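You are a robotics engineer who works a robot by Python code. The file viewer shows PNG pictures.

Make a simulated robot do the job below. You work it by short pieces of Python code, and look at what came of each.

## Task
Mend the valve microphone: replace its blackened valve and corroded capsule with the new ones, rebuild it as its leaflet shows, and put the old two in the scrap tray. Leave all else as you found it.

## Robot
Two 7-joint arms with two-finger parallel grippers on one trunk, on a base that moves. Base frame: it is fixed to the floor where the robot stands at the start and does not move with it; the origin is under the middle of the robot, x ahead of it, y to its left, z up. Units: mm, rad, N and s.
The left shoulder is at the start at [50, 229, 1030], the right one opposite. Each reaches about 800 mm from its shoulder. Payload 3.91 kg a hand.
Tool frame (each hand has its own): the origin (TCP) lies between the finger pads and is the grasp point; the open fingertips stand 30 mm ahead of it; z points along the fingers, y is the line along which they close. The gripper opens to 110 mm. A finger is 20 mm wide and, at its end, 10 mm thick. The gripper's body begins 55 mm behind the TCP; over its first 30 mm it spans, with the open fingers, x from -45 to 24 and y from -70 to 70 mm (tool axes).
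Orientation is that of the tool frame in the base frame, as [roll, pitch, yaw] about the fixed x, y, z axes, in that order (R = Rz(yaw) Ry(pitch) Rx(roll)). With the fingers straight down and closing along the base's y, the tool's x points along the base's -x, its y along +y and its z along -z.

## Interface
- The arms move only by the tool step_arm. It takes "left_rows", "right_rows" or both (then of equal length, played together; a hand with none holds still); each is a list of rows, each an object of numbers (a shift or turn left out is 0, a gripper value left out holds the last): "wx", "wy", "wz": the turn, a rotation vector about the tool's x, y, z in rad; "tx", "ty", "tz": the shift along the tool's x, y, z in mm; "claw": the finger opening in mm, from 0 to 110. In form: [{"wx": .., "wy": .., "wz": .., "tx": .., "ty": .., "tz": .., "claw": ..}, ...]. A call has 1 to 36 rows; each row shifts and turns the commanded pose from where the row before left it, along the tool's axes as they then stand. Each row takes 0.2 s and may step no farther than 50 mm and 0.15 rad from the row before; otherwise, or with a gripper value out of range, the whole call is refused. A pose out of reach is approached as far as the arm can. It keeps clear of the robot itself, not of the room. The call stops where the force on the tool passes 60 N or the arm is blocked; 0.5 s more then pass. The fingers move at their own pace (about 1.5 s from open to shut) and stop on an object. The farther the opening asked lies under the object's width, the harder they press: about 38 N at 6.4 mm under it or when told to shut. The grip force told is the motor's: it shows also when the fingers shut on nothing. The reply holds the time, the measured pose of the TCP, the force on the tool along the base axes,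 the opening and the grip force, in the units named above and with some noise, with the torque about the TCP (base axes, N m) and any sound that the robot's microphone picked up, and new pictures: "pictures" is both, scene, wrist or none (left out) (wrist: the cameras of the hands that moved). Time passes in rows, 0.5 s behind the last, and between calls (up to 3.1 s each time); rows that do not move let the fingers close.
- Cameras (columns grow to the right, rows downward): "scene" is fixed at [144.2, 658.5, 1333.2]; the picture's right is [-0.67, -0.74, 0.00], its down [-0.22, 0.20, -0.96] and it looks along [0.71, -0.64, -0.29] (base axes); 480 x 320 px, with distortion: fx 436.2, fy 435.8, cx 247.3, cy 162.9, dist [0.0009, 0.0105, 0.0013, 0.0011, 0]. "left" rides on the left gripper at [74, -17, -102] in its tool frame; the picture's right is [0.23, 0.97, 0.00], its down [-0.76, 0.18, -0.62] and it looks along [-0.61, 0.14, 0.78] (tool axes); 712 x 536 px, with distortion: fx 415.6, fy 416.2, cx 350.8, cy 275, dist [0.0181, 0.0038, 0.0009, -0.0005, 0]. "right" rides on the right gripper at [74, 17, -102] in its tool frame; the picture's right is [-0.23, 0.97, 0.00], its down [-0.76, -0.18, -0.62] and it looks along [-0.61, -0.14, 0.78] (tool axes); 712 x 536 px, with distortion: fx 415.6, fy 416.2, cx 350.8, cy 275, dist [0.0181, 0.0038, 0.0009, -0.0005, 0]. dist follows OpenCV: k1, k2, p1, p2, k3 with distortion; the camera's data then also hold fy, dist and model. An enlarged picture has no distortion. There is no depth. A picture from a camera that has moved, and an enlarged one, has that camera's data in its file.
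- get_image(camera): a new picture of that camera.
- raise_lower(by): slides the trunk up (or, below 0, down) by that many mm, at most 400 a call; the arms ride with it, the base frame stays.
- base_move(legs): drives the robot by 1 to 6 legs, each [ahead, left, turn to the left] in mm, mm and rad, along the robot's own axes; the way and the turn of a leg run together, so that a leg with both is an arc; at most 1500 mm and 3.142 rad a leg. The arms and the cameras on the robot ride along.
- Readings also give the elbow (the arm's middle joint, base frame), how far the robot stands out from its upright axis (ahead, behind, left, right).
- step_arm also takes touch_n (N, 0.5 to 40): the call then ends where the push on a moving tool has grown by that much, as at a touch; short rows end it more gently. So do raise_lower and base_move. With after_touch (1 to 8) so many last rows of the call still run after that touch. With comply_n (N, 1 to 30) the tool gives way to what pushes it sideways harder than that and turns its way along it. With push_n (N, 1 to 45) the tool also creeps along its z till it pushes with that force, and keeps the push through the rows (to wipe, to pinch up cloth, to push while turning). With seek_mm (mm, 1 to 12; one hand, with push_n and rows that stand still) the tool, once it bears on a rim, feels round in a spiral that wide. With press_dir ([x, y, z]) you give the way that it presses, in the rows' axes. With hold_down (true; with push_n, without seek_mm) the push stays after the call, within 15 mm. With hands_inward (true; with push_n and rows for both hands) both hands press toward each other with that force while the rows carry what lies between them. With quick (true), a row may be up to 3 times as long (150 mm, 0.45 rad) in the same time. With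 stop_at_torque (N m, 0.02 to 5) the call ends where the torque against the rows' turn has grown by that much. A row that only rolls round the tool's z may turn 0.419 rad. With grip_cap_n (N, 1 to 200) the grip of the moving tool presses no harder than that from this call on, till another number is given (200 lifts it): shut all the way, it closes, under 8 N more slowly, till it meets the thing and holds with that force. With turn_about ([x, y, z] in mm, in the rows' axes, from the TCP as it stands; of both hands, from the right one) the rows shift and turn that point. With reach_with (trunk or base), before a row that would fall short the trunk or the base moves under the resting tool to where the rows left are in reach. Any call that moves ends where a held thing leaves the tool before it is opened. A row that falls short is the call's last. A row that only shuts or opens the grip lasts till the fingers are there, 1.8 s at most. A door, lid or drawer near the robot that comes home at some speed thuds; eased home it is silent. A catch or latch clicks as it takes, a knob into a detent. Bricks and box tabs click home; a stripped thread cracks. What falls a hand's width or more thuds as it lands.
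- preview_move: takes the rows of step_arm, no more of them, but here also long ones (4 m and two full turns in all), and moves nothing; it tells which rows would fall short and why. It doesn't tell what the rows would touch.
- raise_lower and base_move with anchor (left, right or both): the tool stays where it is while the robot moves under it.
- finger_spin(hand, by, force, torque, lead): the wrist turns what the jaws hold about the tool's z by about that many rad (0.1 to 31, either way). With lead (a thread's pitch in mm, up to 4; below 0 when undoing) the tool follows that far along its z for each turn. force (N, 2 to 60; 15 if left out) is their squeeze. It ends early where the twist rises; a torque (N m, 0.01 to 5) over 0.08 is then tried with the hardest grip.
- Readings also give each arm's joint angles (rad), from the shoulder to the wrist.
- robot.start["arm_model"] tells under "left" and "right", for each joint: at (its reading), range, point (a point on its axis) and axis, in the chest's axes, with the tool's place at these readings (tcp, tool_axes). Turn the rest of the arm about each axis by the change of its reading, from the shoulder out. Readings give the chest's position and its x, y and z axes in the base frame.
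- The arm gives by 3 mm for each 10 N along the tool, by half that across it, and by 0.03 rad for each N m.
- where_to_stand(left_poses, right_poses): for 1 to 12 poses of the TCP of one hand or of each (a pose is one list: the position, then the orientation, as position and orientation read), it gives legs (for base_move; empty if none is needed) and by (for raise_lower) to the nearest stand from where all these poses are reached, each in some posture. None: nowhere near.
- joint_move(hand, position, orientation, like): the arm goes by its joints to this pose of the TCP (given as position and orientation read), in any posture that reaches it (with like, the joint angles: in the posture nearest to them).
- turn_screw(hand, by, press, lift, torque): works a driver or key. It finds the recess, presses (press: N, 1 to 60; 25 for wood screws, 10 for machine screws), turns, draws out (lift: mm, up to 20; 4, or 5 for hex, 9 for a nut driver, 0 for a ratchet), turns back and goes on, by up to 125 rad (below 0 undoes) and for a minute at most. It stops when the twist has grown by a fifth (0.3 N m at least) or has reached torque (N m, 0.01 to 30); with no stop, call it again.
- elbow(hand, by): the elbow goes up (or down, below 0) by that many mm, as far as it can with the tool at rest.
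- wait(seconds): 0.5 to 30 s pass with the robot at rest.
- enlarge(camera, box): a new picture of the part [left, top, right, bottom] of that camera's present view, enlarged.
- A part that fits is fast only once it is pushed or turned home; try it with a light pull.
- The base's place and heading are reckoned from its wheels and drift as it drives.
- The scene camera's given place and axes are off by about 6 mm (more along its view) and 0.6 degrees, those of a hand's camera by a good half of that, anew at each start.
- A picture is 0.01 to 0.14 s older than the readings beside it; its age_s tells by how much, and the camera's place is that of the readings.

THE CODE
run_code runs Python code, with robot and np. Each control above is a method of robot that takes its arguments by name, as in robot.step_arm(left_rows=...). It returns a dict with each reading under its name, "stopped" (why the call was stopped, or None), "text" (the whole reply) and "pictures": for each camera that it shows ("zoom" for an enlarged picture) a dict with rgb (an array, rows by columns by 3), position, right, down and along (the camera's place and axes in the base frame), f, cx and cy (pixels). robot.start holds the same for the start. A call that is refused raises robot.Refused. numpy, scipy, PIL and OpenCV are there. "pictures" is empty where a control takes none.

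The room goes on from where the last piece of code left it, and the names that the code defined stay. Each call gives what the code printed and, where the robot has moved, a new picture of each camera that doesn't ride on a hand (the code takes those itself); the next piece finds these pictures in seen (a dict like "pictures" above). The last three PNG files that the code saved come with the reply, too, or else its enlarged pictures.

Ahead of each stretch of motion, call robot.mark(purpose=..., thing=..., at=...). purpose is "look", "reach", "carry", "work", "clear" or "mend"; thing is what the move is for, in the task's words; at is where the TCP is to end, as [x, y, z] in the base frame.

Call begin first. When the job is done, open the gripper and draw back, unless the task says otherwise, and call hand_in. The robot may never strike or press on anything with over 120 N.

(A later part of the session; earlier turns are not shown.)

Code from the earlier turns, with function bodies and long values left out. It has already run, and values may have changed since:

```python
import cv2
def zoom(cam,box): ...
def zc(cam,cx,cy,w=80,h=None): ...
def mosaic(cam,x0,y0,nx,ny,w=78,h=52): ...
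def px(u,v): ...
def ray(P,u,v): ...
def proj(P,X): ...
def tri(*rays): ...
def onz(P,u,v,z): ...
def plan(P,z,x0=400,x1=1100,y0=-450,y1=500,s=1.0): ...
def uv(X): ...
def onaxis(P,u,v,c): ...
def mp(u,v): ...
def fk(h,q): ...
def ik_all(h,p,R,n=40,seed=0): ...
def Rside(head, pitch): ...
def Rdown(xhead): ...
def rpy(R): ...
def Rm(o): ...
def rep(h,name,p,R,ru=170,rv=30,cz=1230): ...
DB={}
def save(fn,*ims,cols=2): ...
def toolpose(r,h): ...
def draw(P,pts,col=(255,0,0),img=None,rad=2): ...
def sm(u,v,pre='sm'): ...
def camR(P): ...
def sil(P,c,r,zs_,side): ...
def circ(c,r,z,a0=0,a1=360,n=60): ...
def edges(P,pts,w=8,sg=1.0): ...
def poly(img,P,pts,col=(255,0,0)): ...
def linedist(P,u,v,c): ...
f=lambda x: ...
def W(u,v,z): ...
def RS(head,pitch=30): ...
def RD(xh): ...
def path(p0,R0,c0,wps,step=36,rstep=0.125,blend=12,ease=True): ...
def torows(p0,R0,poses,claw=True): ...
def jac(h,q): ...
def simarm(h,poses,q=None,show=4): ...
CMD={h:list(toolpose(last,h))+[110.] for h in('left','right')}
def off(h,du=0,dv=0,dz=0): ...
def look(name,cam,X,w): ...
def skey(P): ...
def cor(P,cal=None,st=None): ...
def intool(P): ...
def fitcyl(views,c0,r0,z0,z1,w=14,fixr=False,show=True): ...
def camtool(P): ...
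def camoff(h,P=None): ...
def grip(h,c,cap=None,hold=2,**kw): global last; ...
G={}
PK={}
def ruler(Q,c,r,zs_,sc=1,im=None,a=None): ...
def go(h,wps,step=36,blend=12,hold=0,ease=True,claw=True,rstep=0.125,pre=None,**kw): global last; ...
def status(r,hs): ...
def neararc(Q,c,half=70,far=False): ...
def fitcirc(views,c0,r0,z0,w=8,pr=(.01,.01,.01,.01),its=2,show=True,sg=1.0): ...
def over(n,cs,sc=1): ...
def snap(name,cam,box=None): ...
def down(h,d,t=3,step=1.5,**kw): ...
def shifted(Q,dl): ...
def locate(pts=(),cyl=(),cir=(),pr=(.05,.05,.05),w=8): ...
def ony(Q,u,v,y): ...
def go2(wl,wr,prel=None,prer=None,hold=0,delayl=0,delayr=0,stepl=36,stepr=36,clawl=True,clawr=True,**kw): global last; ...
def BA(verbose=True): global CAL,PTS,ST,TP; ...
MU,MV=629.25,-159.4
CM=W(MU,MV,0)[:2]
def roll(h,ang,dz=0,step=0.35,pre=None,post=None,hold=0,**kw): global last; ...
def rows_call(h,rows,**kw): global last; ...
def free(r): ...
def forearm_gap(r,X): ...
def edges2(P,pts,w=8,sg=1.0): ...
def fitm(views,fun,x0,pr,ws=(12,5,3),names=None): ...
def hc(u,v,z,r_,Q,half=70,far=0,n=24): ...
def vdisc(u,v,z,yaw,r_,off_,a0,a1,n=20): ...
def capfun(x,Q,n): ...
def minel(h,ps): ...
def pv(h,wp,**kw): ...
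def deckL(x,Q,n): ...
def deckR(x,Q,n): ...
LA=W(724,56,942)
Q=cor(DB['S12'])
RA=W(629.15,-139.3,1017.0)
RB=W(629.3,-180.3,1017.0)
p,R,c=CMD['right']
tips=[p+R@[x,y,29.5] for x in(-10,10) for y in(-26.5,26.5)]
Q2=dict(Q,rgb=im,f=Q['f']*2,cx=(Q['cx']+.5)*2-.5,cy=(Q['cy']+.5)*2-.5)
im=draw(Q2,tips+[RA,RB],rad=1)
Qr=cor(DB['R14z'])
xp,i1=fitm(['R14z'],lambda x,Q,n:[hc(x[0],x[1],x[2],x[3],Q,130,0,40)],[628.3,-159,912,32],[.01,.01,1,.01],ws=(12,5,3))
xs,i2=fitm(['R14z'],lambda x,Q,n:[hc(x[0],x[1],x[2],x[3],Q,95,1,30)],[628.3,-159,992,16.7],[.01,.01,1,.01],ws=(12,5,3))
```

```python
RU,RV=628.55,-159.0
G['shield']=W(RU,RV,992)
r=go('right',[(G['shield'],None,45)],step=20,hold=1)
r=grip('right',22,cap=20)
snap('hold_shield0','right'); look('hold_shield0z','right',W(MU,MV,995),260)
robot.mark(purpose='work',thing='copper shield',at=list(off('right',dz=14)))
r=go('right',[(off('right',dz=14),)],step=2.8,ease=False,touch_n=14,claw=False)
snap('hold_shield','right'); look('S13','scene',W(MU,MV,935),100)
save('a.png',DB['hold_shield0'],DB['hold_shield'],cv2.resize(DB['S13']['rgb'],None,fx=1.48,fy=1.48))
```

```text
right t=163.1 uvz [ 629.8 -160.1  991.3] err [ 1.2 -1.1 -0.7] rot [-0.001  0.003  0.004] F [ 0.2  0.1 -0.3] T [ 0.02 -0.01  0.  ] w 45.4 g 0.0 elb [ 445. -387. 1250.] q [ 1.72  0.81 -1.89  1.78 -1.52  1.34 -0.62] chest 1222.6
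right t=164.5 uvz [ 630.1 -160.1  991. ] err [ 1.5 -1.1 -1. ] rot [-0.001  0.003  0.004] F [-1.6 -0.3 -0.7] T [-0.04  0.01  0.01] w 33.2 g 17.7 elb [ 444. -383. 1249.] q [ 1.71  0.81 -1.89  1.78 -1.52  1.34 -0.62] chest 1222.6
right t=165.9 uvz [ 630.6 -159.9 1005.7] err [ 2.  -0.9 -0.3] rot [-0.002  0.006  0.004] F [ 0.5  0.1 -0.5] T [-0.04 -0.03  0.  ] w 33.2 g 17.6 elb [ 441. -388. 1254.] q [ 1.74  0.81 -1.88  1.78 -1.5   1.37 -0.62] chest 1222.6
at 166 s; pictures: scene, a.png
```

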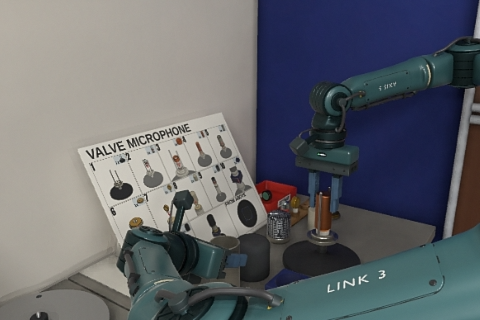

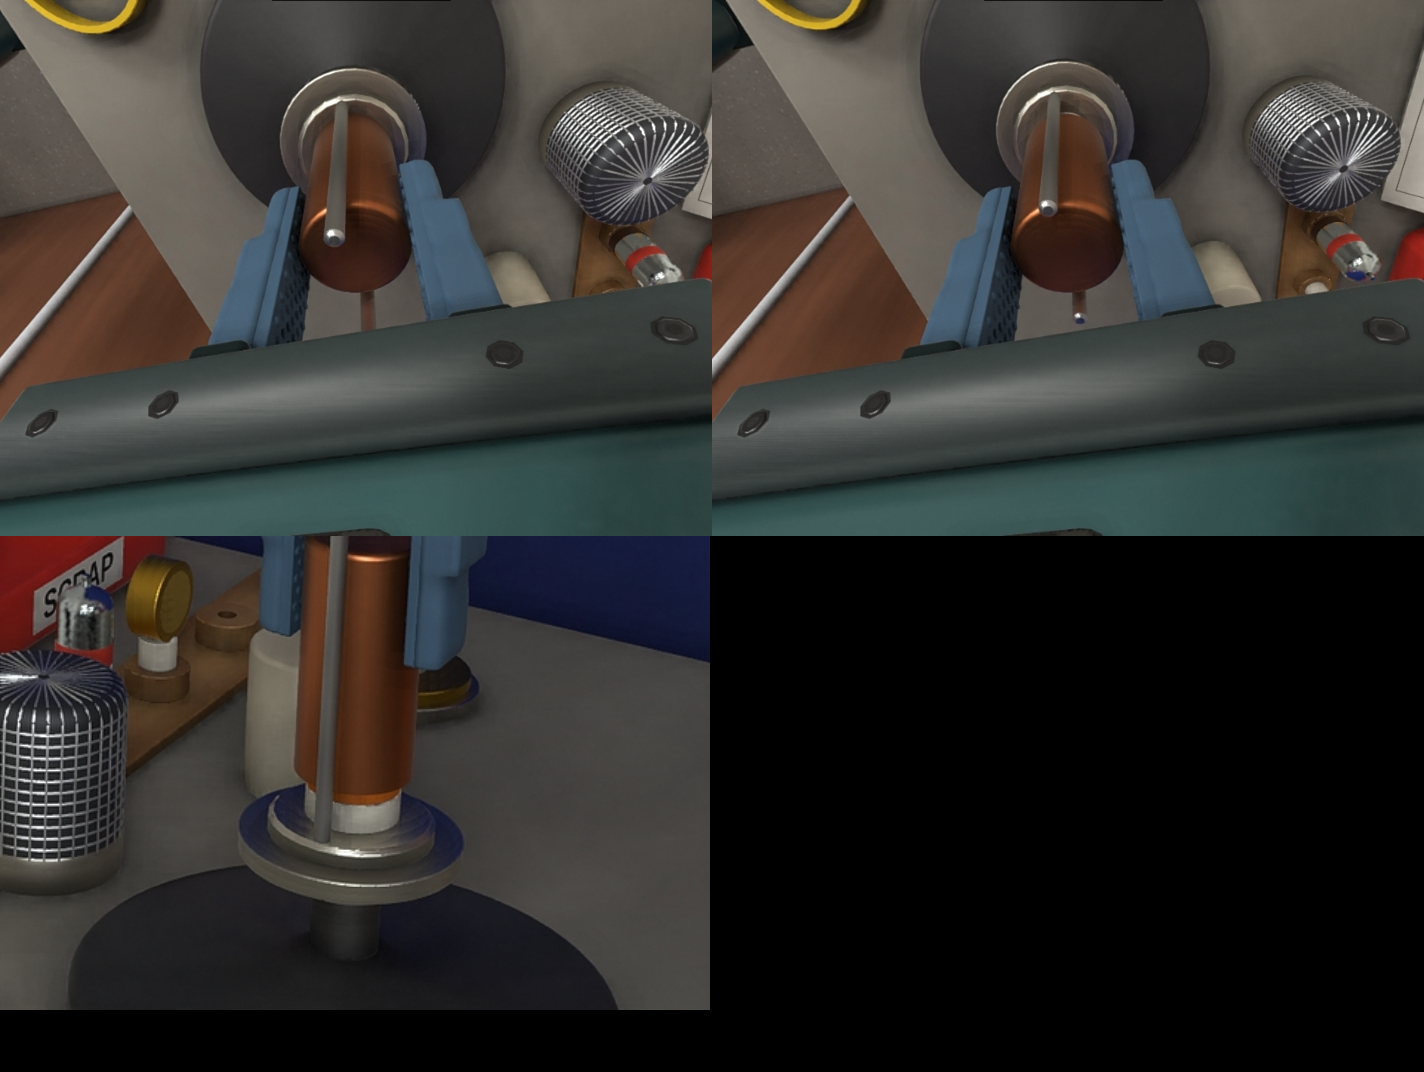

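```python
robot.mark(purpose='carry',thing='copper shield',at=list(W(757,-138,921)))
r=go('right',[(W(RU,RV,1102),None,None,14),(W(735,-142,1098),),(W(757,-138,1030),),(W(757,-138,926),)],claw=False)
r=down('right',10,t=2.5,step=1.25)
snap('put_shield','right'); look('S14','scene',W(MU,MV,960),90)
save('a.png',DB['put_shield'],ruler(cor(DB['S14']),CM,12,range(920,1000,10),1.48))
```

```text
right t=169.7 uvz [ 757.6 -137.5  925.9] err [ 0.6  0.5 -0.1] rot [-0.002  0.004  0.004] F [ 0.5 -0.8 -0.5] T [-0.01  0.02  0.01] w 33.2 g 18.0 elb [ 506. -282. 1199.] q [ 1.52  0.41 -1.86  1.01 -1.45  1.28 -0.98] chest 1222.0
right t=171.7 uvz [ 758.9 -137.9  920. ] err [1.9 0.1 0. ] rot [-0.002  0.004  0.004] F [-0.1 -0.7  0.6] T [-0.05 -0.02 -0.01] w 33.2 g 18.4 elb [ 509. -279. 1196.] q [ 1.5   0.41 -1.86  1.   -1.45  1.27 -0.99] chest 1222.0
  >> ["stopped in row 7 (right hand): the force on the tool changed by as much as was asked; the commanded pose now lies on the row's line, as far along as the tool got"]
at 172 s; pictures: scene, a.png
```

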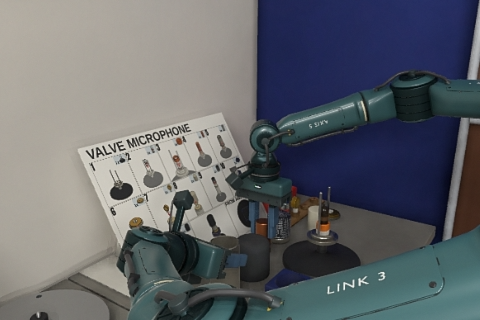

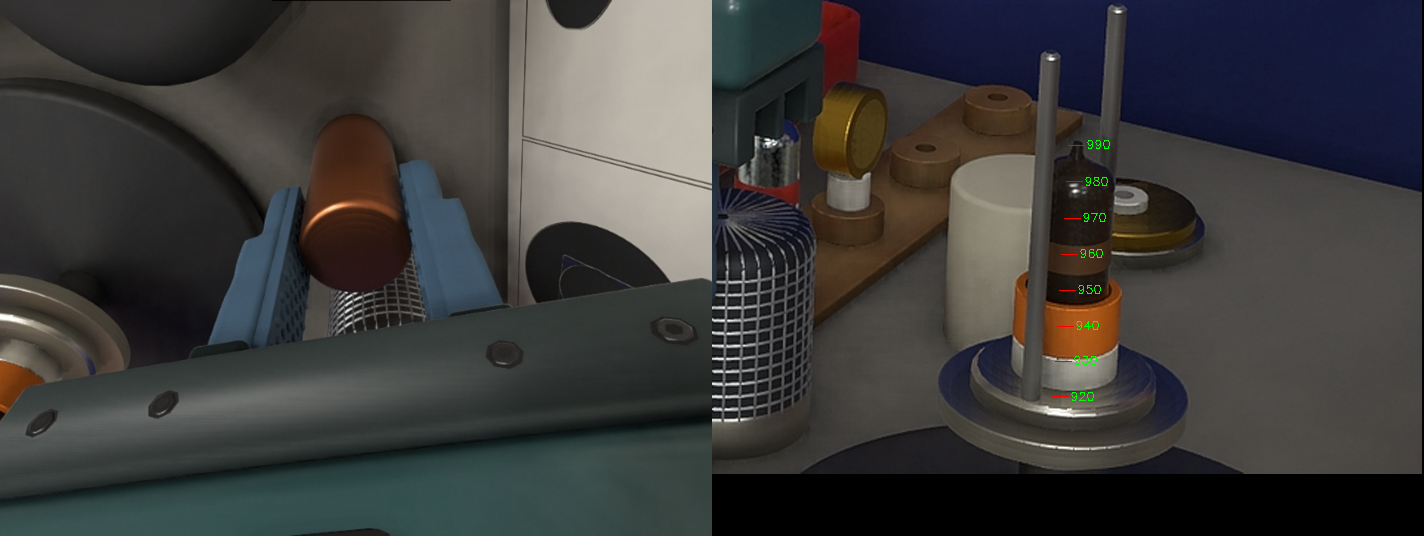

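```python
CMD['right'][0][2]=920.2
PK['shield']=(CMD['right'][0].copy(),CMD['right'][1].copy())
robot.mark(purpose='reach',thing='orange ring',at=list(W(RU,RV,967)))
r=go('right',[(W(757,-138,1010),),(W(715,-146,1065),),(W(RU,RV,1068),None,42),(W(RU,RV,1015),)],pre=48,hold=1)
snap('R15','right'); look('R15z','right',W(MU,MV,965),260); look('S15','scene',W(MU,MV,975),90)
Qr=cor(DB['R15z']); print(proj(Qr,[RA,RB]))
xp,i1=fitm(['R15z'],lambda x,Q,n:[hc(x[0],x[1],x[2],x[3],Q,120,0,40)],[628.3,-159,912,32.85],[.01,.01,1,.01],ws=(12,5,3))
xq,i2=fitm(['S14','R15z'],lambda x,Q,n:[hc(x[0],x[1],x[2],x[3],Q,100,0,24)] if n=='R15z' else [hc(MU,MV,x[2],x[3],Q,70,0,24)],[628.3,-159,931,13.5],[.01,.01,.01,.01],ws=(8,4,3))
save('a.png',DB['R15'],*i1,*i2)
```

```text
right t=174.5 uvz [ 629.5 -159.6 1015.7] err [ 0.9 -0.6  0.7] rot [-0.     0.004  0.006] F [0.7 0.2 0.6] T [0.01 0.02 0.  ] w 41.9 g 0.0 elb [ 440. -391. 1255.] q [ 1.75  0.82 -1.85  1.79 -1.48  1.4  -0.63] chest 1220.7
[[315.6189 317.0366]
 [398.9609 614.9085]]
fit [ 627.53 -158.84  912.     32.81] med res 0.03
fit [ 627.87 -157.9   931.8    13.84] med res 0.11
at 174 s; pictures: scene, a.png
```

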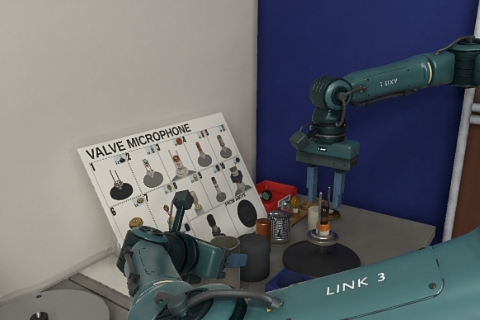

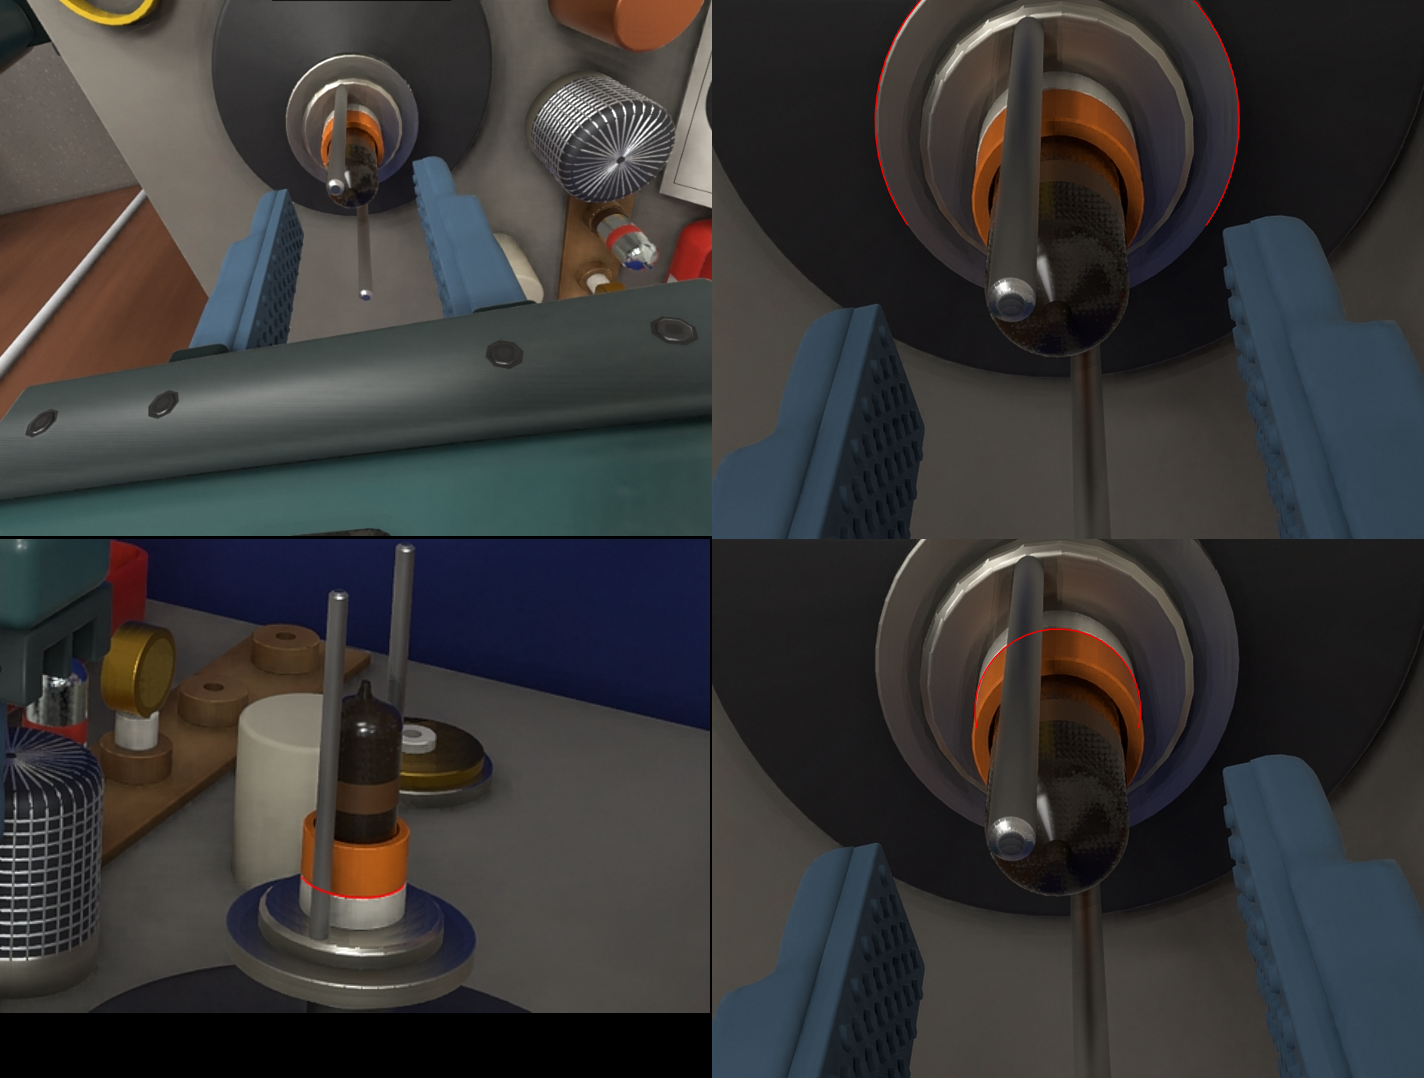

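```python
G['damper']=W(627.8,-158.4,967)
r=go('right',[(W(627.8,-158.4,990),None,38,14)],ease=False)
r=go('right',[(G['damper'],None,38)],step=5,ease=False,touch_n=4,claw=False)
snap('t0','right'); look('S16','scene',W(MU,MV,975),110)
save('a.png',DB['t0'],cv2.resize(DB['S16']['rgb'],None,fx=1.48,fy=1.48))
```

```text
right t=175.4 uvz [ 628.1 -159.3  989.5] err [ 0.3 -0.9 -0.5] rot [-0.     0.004  0.004] F [0.1 0.3 0.1] T [ 0.02  0.   -0.04] w 38.1 g 0.0 elb [ 444. -391. 1246.] q [ 1.7   0.81 -1.87  1.78 -1.52  1.35 -0.62] chest 1220.7
right t=176.8 uvz [ 629.8 -158.4  967.1] err [ 2.  -0.   0.1] rot [-0.     0.004  0.004] F [-0.6  0.1  0.5] T [-0.   -0.01  0.03] w 38.1 g 0.1 elb [ 445. -385. 1238.] q [ 1.68  0.8  -1.92  1.77 -1.55  1.3  -0.62] chest 1220.3
at 177 s; pictures: scene, a.png
```

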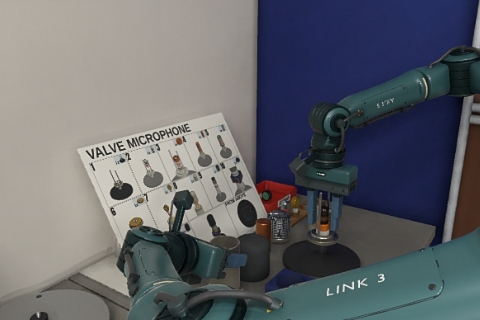

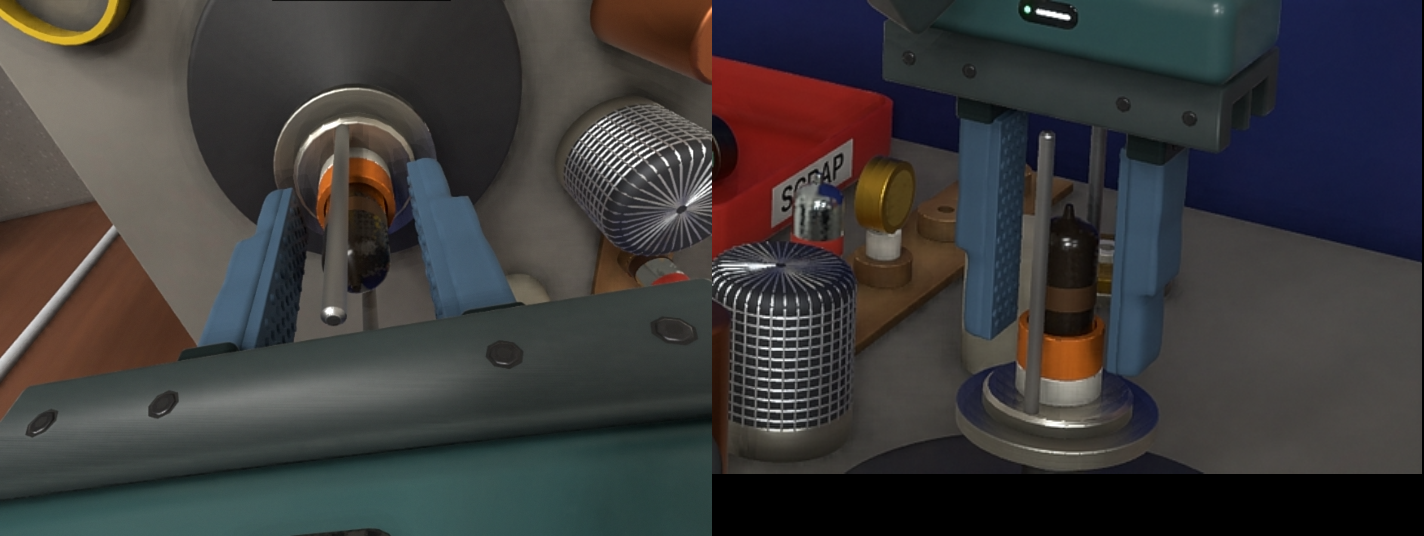

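```python
r=grip('right',16,cap=16)
snap('hold_damper0','right'); look('hold_damper0z','right',W(MU,MV,950),200)
robot.mark(purpose='work',thing='orange ring',at=list(off('right',dz=64)))
r=go('right',[(off('right',dz=12),)],step=3,ease=False,touch_n=10,claw=False)
snap('hold_damper','right'); look('S17','scene',W(MU,MV,955),70)
save('a.png',DB['hold_damper0'],DB['hold_damper'],cv2.resize(DB['S17']['rgb'],None,fx=1.48,fy=1.48))
```

```text
right t=178.4 uvz [ 630.  -158.4  967.1] err [2.2 0.  0.1] rot [-0.     0.004  0.004] F [-1.6 -0.4  0.3] T [-0.01  0.03 -0.02] w 26.0 g 13.5 elb [ 446. -387. 1238.] q [ 1.68  0.8  -1.92  1.77 -1.55  1.3  -0.62] chest 1220.3
right t=179.6 uvz [ 630.  -159.5  978.7] err [ 2.2 -1.1 -0.3] rot [-0.     0.004  0.004] F [-0.6  0.1 -0.3] T [0.03 0.   0.02] w 26.0 g 12.7 elb [ 446. -385. 1243.] q [ 1.7   0.8  -1.9   1.78 -1.53  1.32 -0.62] chest 1220.3
at 180 s; pictures: scene, a.png
```

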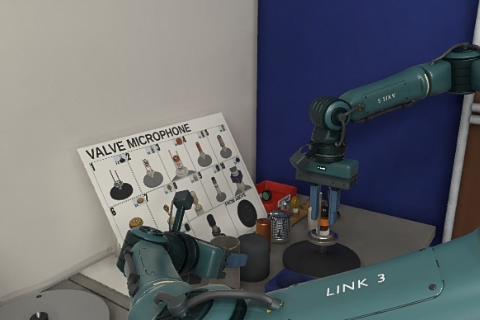

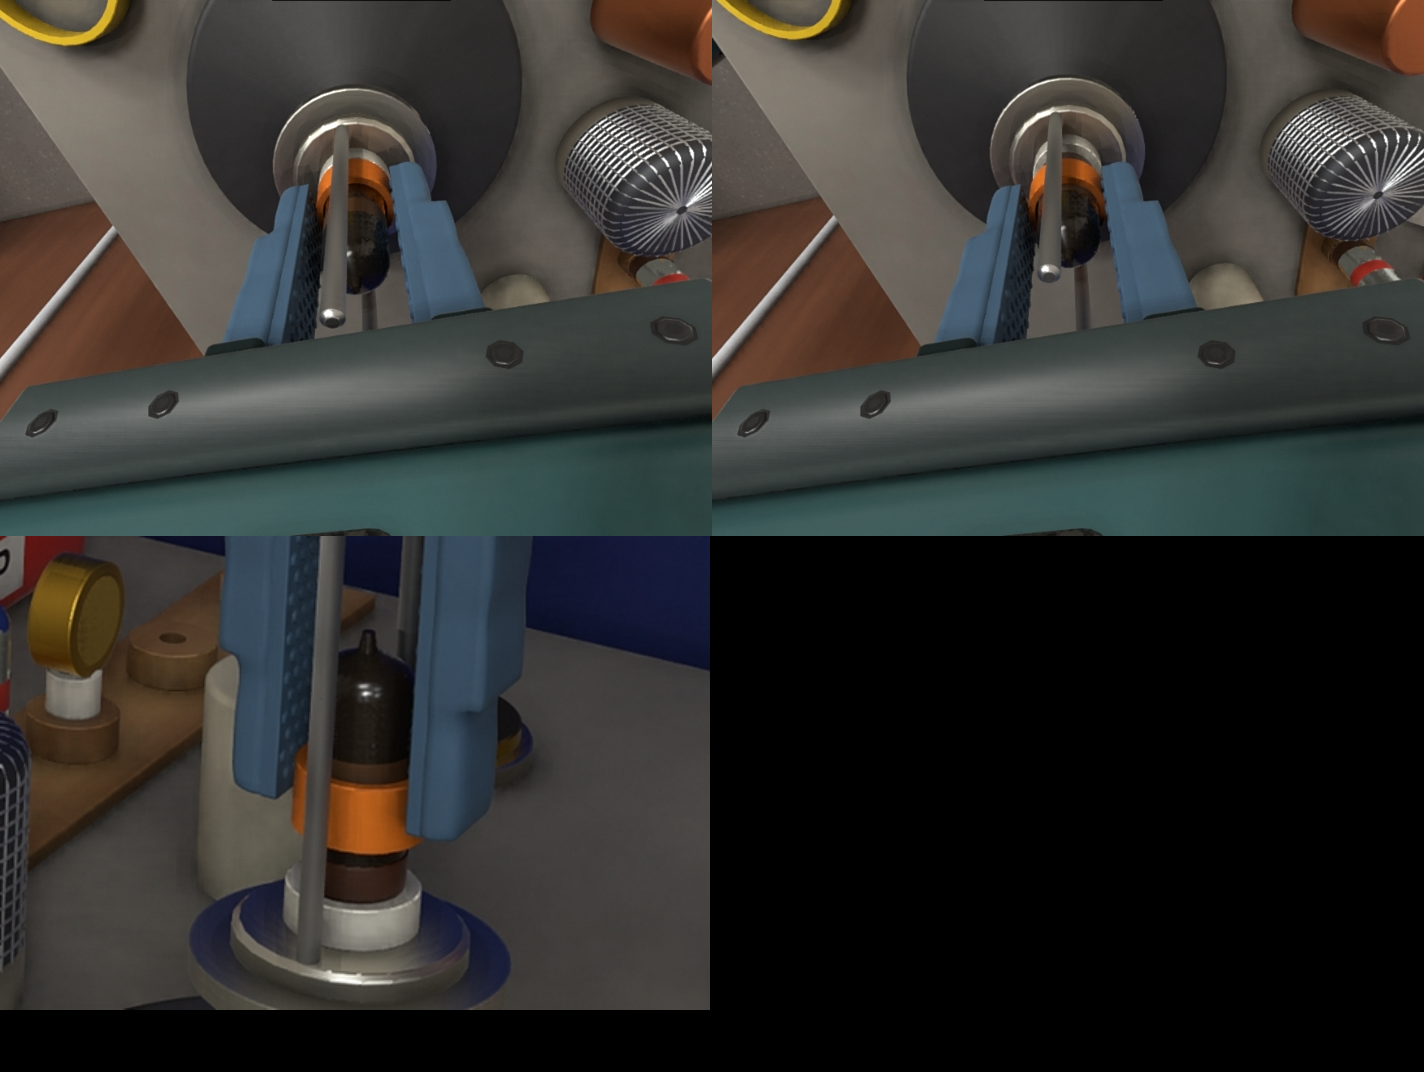

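```python
robot.mark(purpose='carry',thing='orange ring',at=list(W(702,-257,885)))
r=go('right',[(W(627.8,-158.4,1064),None,None,14),(W(690,-235,1060),),(W(702,-257,1000),),(W(702,-257,890),)],claw=False)
r=down('right',10,t=2.5,step=1.25)
snap('put_damper','right'); look('S18','scene',W(MU,MV,960),80)
save('a.png',DB['put_damper'],ruler(cor(DB['S18']),CM,10.5,range(920,1000,10),1.48))
```

```text
right t=183.3 uvz [ 702.6 -257.   888.7] err [ 0.6 -0.  -1.3] rot [-0.     0.004  0.004] F [-0.3  0.2  0.7] T [-0.01 -0.01  0.  ] w 26.0 g 13.2 elb [ 451. -377. 1197.] q [ 1.48  0.76 -1.91  1.28 -1.52  1.17 -1.06] chest 1223.6
right t=185.1 uvz [ 703.2 -257.8  885.7] err [ 1.2 -0.8  0. ] rot [-0.     0.004  0.006] F [-0.6  0.2 -0.4] T [-0.02 -0.   -0.01] w 26.0 g 12.8 elb [ 454. -374. 1195.] q [ 1.47  0.76 -1.91  1.26 -1.52  1.17 -1.07] chest 1223.5
  >> ["stopped in row 7 (right hand): the force on the tool changed by as much as was asked; the commanded pose now lies on the row's line, as far along as the tool got"]
at 185 s; pictures: scene, a.png
```

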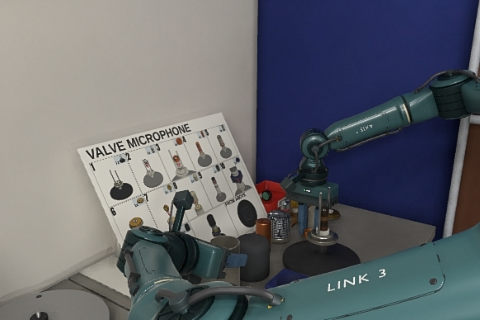

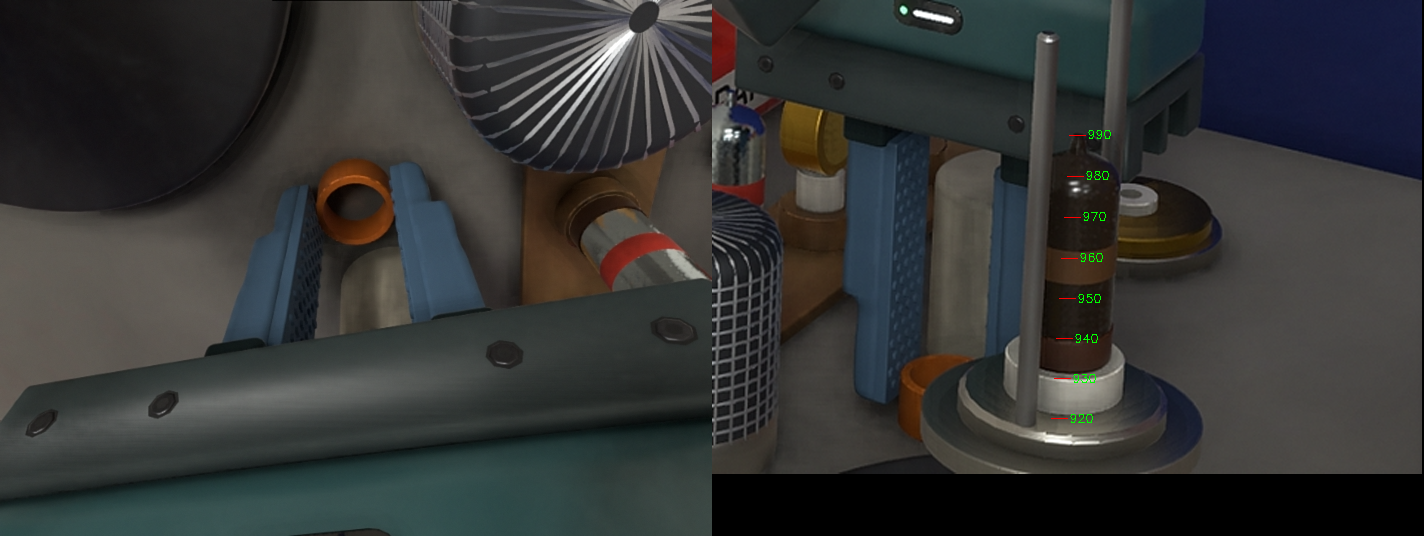

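```python
CMD['right'][0][2]=884.8
PK['damper']=(CMD['right'][0].copy(),CMD['right'][1].copy())
robot.mark(purpose='reach',thing='blackened valve',at=list(W(627.8,-158.4,980)))
r=go('right',[(W(702,-257,1000),),(W(680,-225,1066),),(W(627.8,-158.4,1068),None,36),(W(627.8,-158.4,1020),)],pre=40,hold=1)
def rloc(n,z=912,r_=32.83,u0=628,v0=-159,show=False):
    """the axis as the right camera sees it, from the plate's rim"""
    x,im=fitm([n],lambda x,Q,n:[hc(x[0],x[1],x[2],x[3],Q,115,0,40)],[u0,v0,z,r_],[.01,.01,3,.01],ws=(12,5,3)); return x,im
snap('R16','right'); look('R16z','right',W(MU,MV,965),260)
x,i1=rloc('R16z')
xq,i2=fitm(['R16z'],lambda x,Q,n:[hc(x[0],x[1],x[2],x[3],Q,100,0,24)],[628,-158.5,931.5,10.4],[.01,.01,3,.01],ws=(8,4,3))
print(proj(cor(DB['R16z']),[RA,RB]))
save('a.png',*i1,*i2)
```

```text
right t=188.1 uvz [ 629.1 -158.3 1020.3] err [1.3 0.1 0.3] rot [-0.007  0.003  0.006] F [-0.1 -0.2  0. ] T [-0.02 -0.04 -0.03] w 35.8 g 0.2 elb [ 441. -391. 1255.] q [ 1.73  0.82 -1.82  1.79 -1.5   1.42 -0.62] chest 1224.3
fit [ 628.22 -158.47  912.     32.85] med res 0.01
fit [ 627.52 -160.3   931.5    10.71] med res 0.09
[[319.7134 309.7875]
 [398.9237 602.2991]]
at 188 s; pictures: scene, a.png
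```

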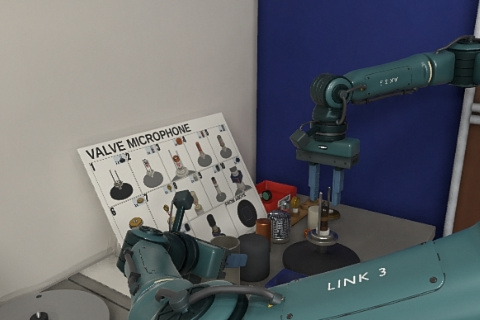

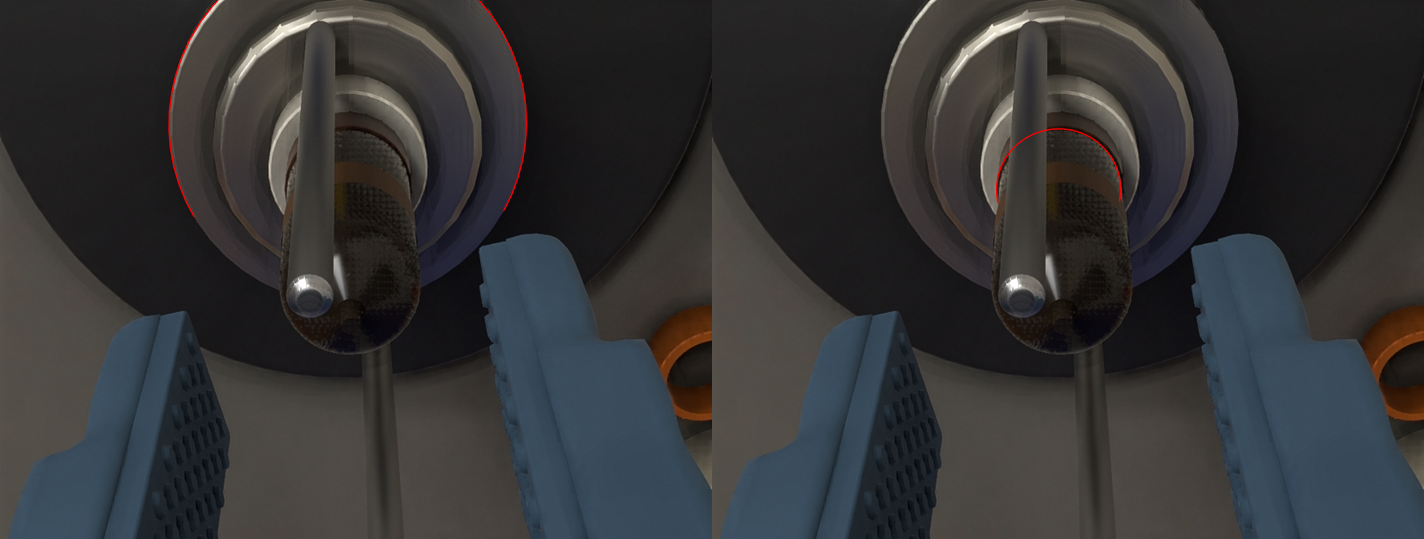

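```python
G['valve']=W(628.1,-158.4,980)
r=go('right',[(G['valve'],None,32)],step=16,hold=1)
r=grip('right',10,cap=20)
snap('hold_ovalve0','right'); look('hold_ovalve0z','right',W(628.1,-158.4,962),200); look('S19a','scene',W(MU,MV,915),130)
robot.mark(purpose='work',thing='blackened valve',at=list(off('right',dz=12)))
r=go('right',[(off('right',dz=12),)],step=2.4,ease=False,touch_n=22,claw=False)
snap('hold_ovalve','right'); look('S19','scene',W(MU,MV,915),130)
save('a.png',DB['hold_ovalve0'],DB['hold_ovalve'],cv2.resize(DB['S19a']['rgb'],None,fx=1.48,fy=1.48),cv2.resize(DB['S19']['rgb'],None,fx=1.48,fy=1.48))
```

```text
right t=189.7 uvz [ 628.9 -160.6  980.4] err [ 0.8 -2.2  0.4] rot [-0.003 -0.002  0.004] F [ 0.5 -0.1 -0.7] T [-0.   -0.01  0.03] w 32.4 g 0.1 elb [ 446. -384. 1241.] q [ 1.67  0.81 -1.87  1.78 -1.56  1.33 -0.62] chest 1226.5
right t=191.1 uvz [ 629.4 -160.6  980.4] err [ 1.3 -2.2  0.4] rot [-0.005 -0.002  0.004] F [ 0.6 -2.2  0.1] T [-0.05 -0.01  0.05] w 18.4 g 18.2 elb [ 446. -384. 1241.] q [ 1.67  0.81 -1.87  1.78 -1.56  1.33 -0.61] chest 1226.5
right t=192.4 uvz [ 628.9 -158.1  992.5] err [0.8 0.3 0.5] rot [-0.003 -0.002  0.004] F [-0.6 -0.6 -0.1] T [-0.01  0.    0.  ] w 18.4 g 18.2 elb [ 445. -389. 1248.] q [ 1.69  0.81 -1.86  1.78 -1.54  1.36 -0.62] chest 1226.5
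  >> ['heard: pop']
at 192 s; pictures: scene, a.png
```

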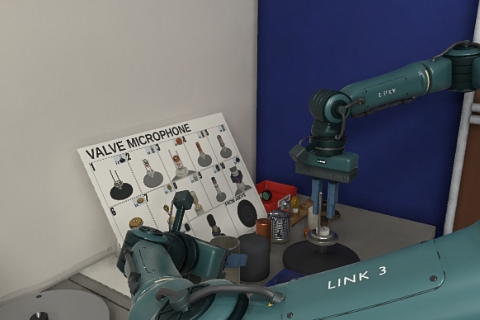

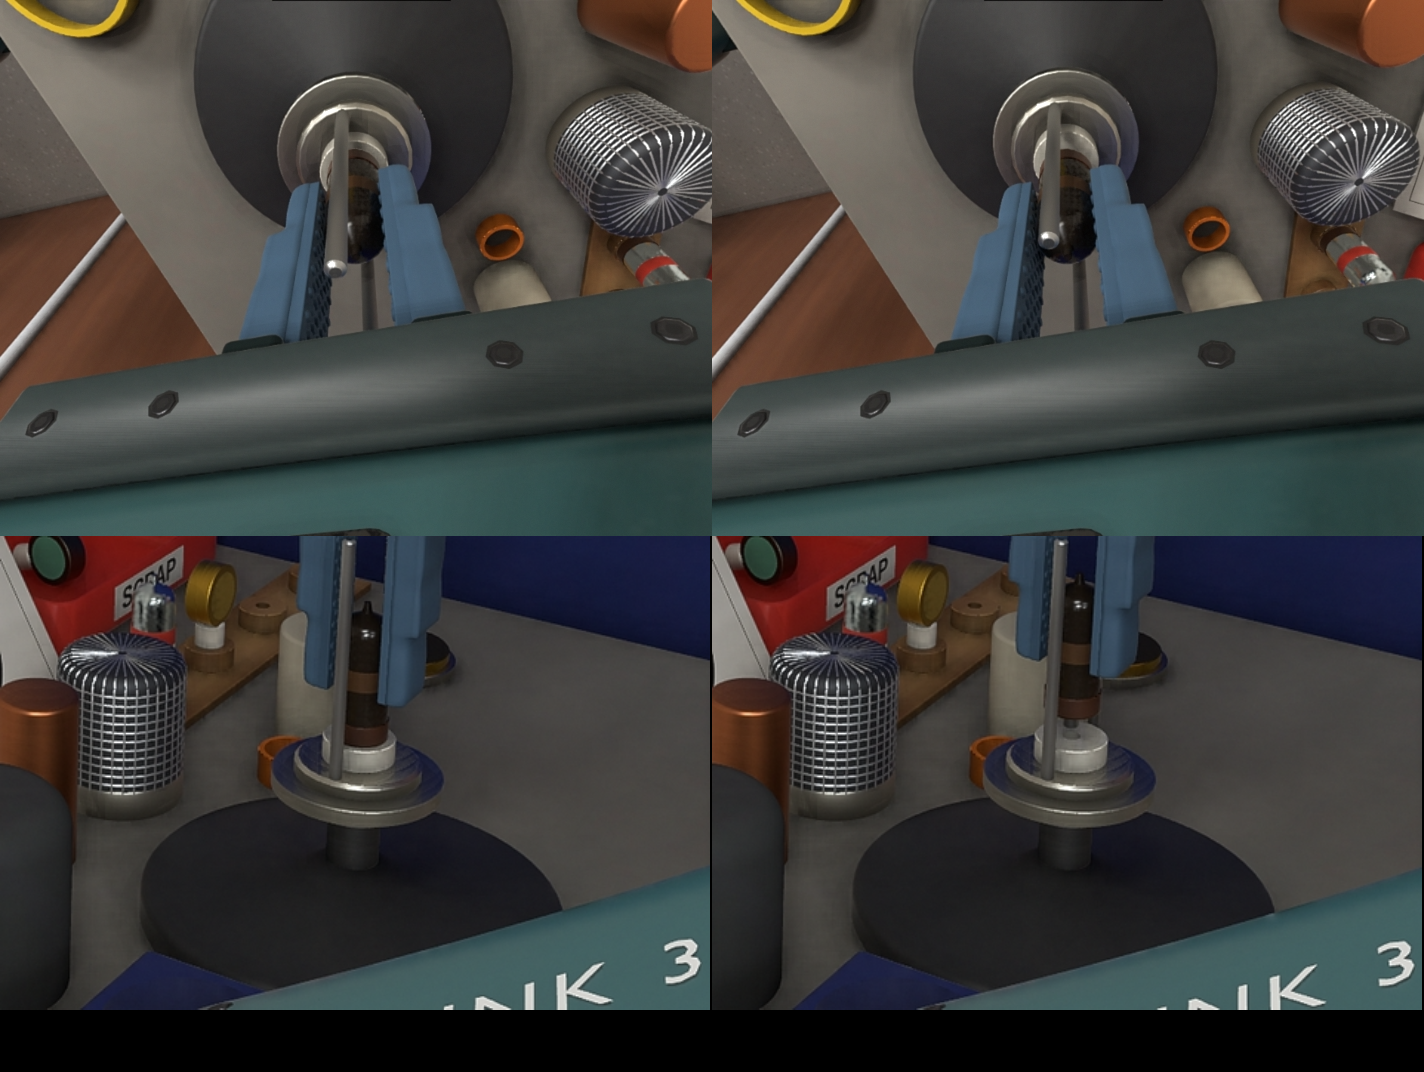

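```python
look('hold_ovalvez','right',W(628.1,-158.4,965),200); look('S20','scene',W(MU,MV,935),40)
TV=W(886,-344,899); Rt=RS(0,45)
wp=[(W(628.1,-158.4,1086),None,None,18),(W(740,-215,1100),RD(50)),(W(830,-325,1040),RS(0,62)),(TV+W(-12,0,55),Rt),(TV+W(0,0,5),None,None,20)]
if pv('right',wp,rstep=.14):
    robot.mark(purpose='carry',thing='blackened valve',at=list(TV))
    r=go('right',wp,rstep=.14,claw=False)
    look('S21','scene',W(MU,MV,935),40)
    save('a.png',snap('R17','right'),DB['hold_ovalvez'],cv2.resize(DB['S20']['rgb'],None,fx=1.48,fy=1.48),cv2.resize(DB['S21']['rgb'],None,fx=1.48,fy=1.48))
```

```text
elbow v [-388. -389. -390. -390. -390. -390. -386. -380. -373. -364. -353. -353. -361. -369. -375. -379. -383. -384. -385. -384. -378. -367. -356. -342. -337.] 
j4 [1.79 1.8  1.8  1.8  1.8  1.78 1.71 1.6  1.49 1.38 1.25 1.19 1.18 1.17 1.16 1.15 1.13 1.1  1.08 1.04 0.97 0.88 0.79 0.69 0.66]
25 every row is in reach
right t=197.7 uvz [ 886.4 -343.6  903.5] err [ 0.4  0.4 -0.5] rot [-0.004  0.007  0.007] F [ 0.3  0.8 -0.5] T [ 0.04 -0.02 -0.01] w 18.4 g 18.6 elb [ 472. -339. 1146.] q [ 1.3   0.61 -1.73  0.66 -1.52  0.43  0.09] chest 1219.4
at 198 s; pictures: scene, a.png
```

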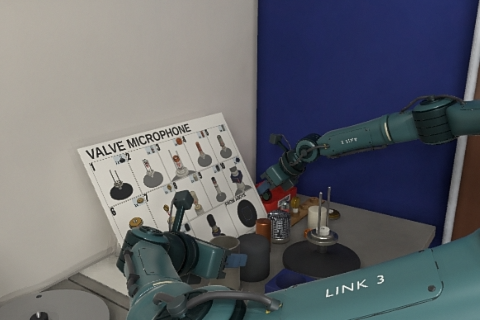

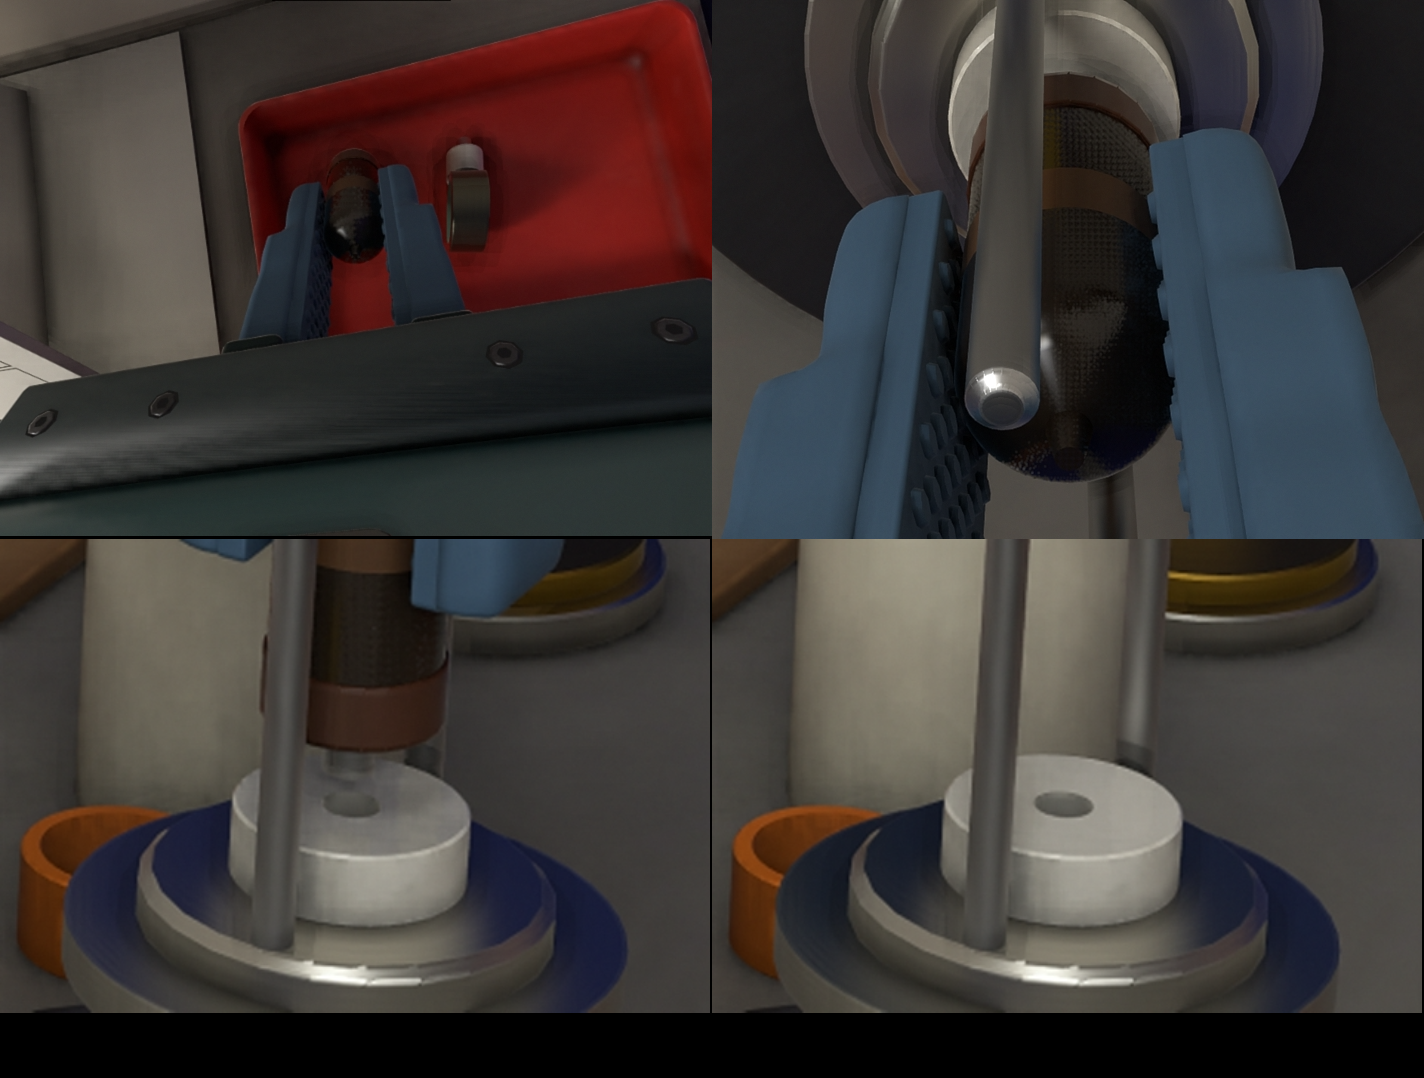

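```python
r=go('right',[(off('right',dz=-8),)],step=2,ease=False,touch_n=3,claw=False)
r=grip('right',31,hold=1)
snap('R18','right')
robot.mark(purpose='reach',thing='new valve',at=list(W(783.5,-277,913)))
wp=[(off('right',du=-25,dz=55),),(W(815,-315,1010),RS(20,68)),(W(783.5,-277,1010),RD(90),34),(W(783.5,-277,957),)]
if pv('right',wp,rstep=.14):
    r=go('right',wp,rstep=.14,hold=1)
    snap('R19','right'); look('R19z','right',W(784,-277,895),200); look('S22','scene',W(785,-277,915),70)
    save('a.png',DB['R18'],DB['R19'],DB['R19z'],cv2.resize(DB['S22']['rgb'],None,fx=1.48,fy=1.48))
```

```text
right t=199.0 uvz [ 887.6 -343.6  895.6] err [ 1.6  0.4 -0.4] rot [-0.004  0.007  0.007] F [-0.2 -0.1 -0.1] T [ 0.02 -0.01 -0.02] w 18.4 g 18.5 elb [ 472. -332. 1140.] q [ 1.28  0.59 -1.71  0.62 -1.5   0.42  0.04] chest 1219.4
right t=199.8 uvz [ 888.1 -344.1  897.2] err [ 2.1 -0.1  1.2] rot [0.002 0.    0.007] F [-0.7  0.1  0.2] T [0.   0.   0.02] w 30.6 g 0.2 elb [ 470. -333. 1138.] q [ 1.28  0.6  -1.71  0.63 -1.5   0.41  0.04] chest 1219.4
elbow v [-345. -371. -385. -387. -385. -380. -375. -370. -365. -359. -353. -347. -341. -335. -330. -326. -322. -320.] 
j4 [0.72 0.92 1.02 1.03 1.02 0.99 0.96 0.93 0.91 0.88 0.86 0.84 0.82 0.81 0.81 0.8  0.78 0.77]
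18 every row is in reach
right t=203.9 uvz [ 785.5 -277.2  955.3] err [ 2.  -0.2 -1.7] rot [-0.006  0.004  0.006] F [-0.5 -0.2  0.3] T [-0.   -0.02  0.04] w 34.1 g 0.1 elb [ 494. -318. 1205.] q [ 1.54  0.54 -1.82  0.76 -1.4   1.37 -1.37] chest 1219.7
at 204 s; pictures: scene, a.png
```

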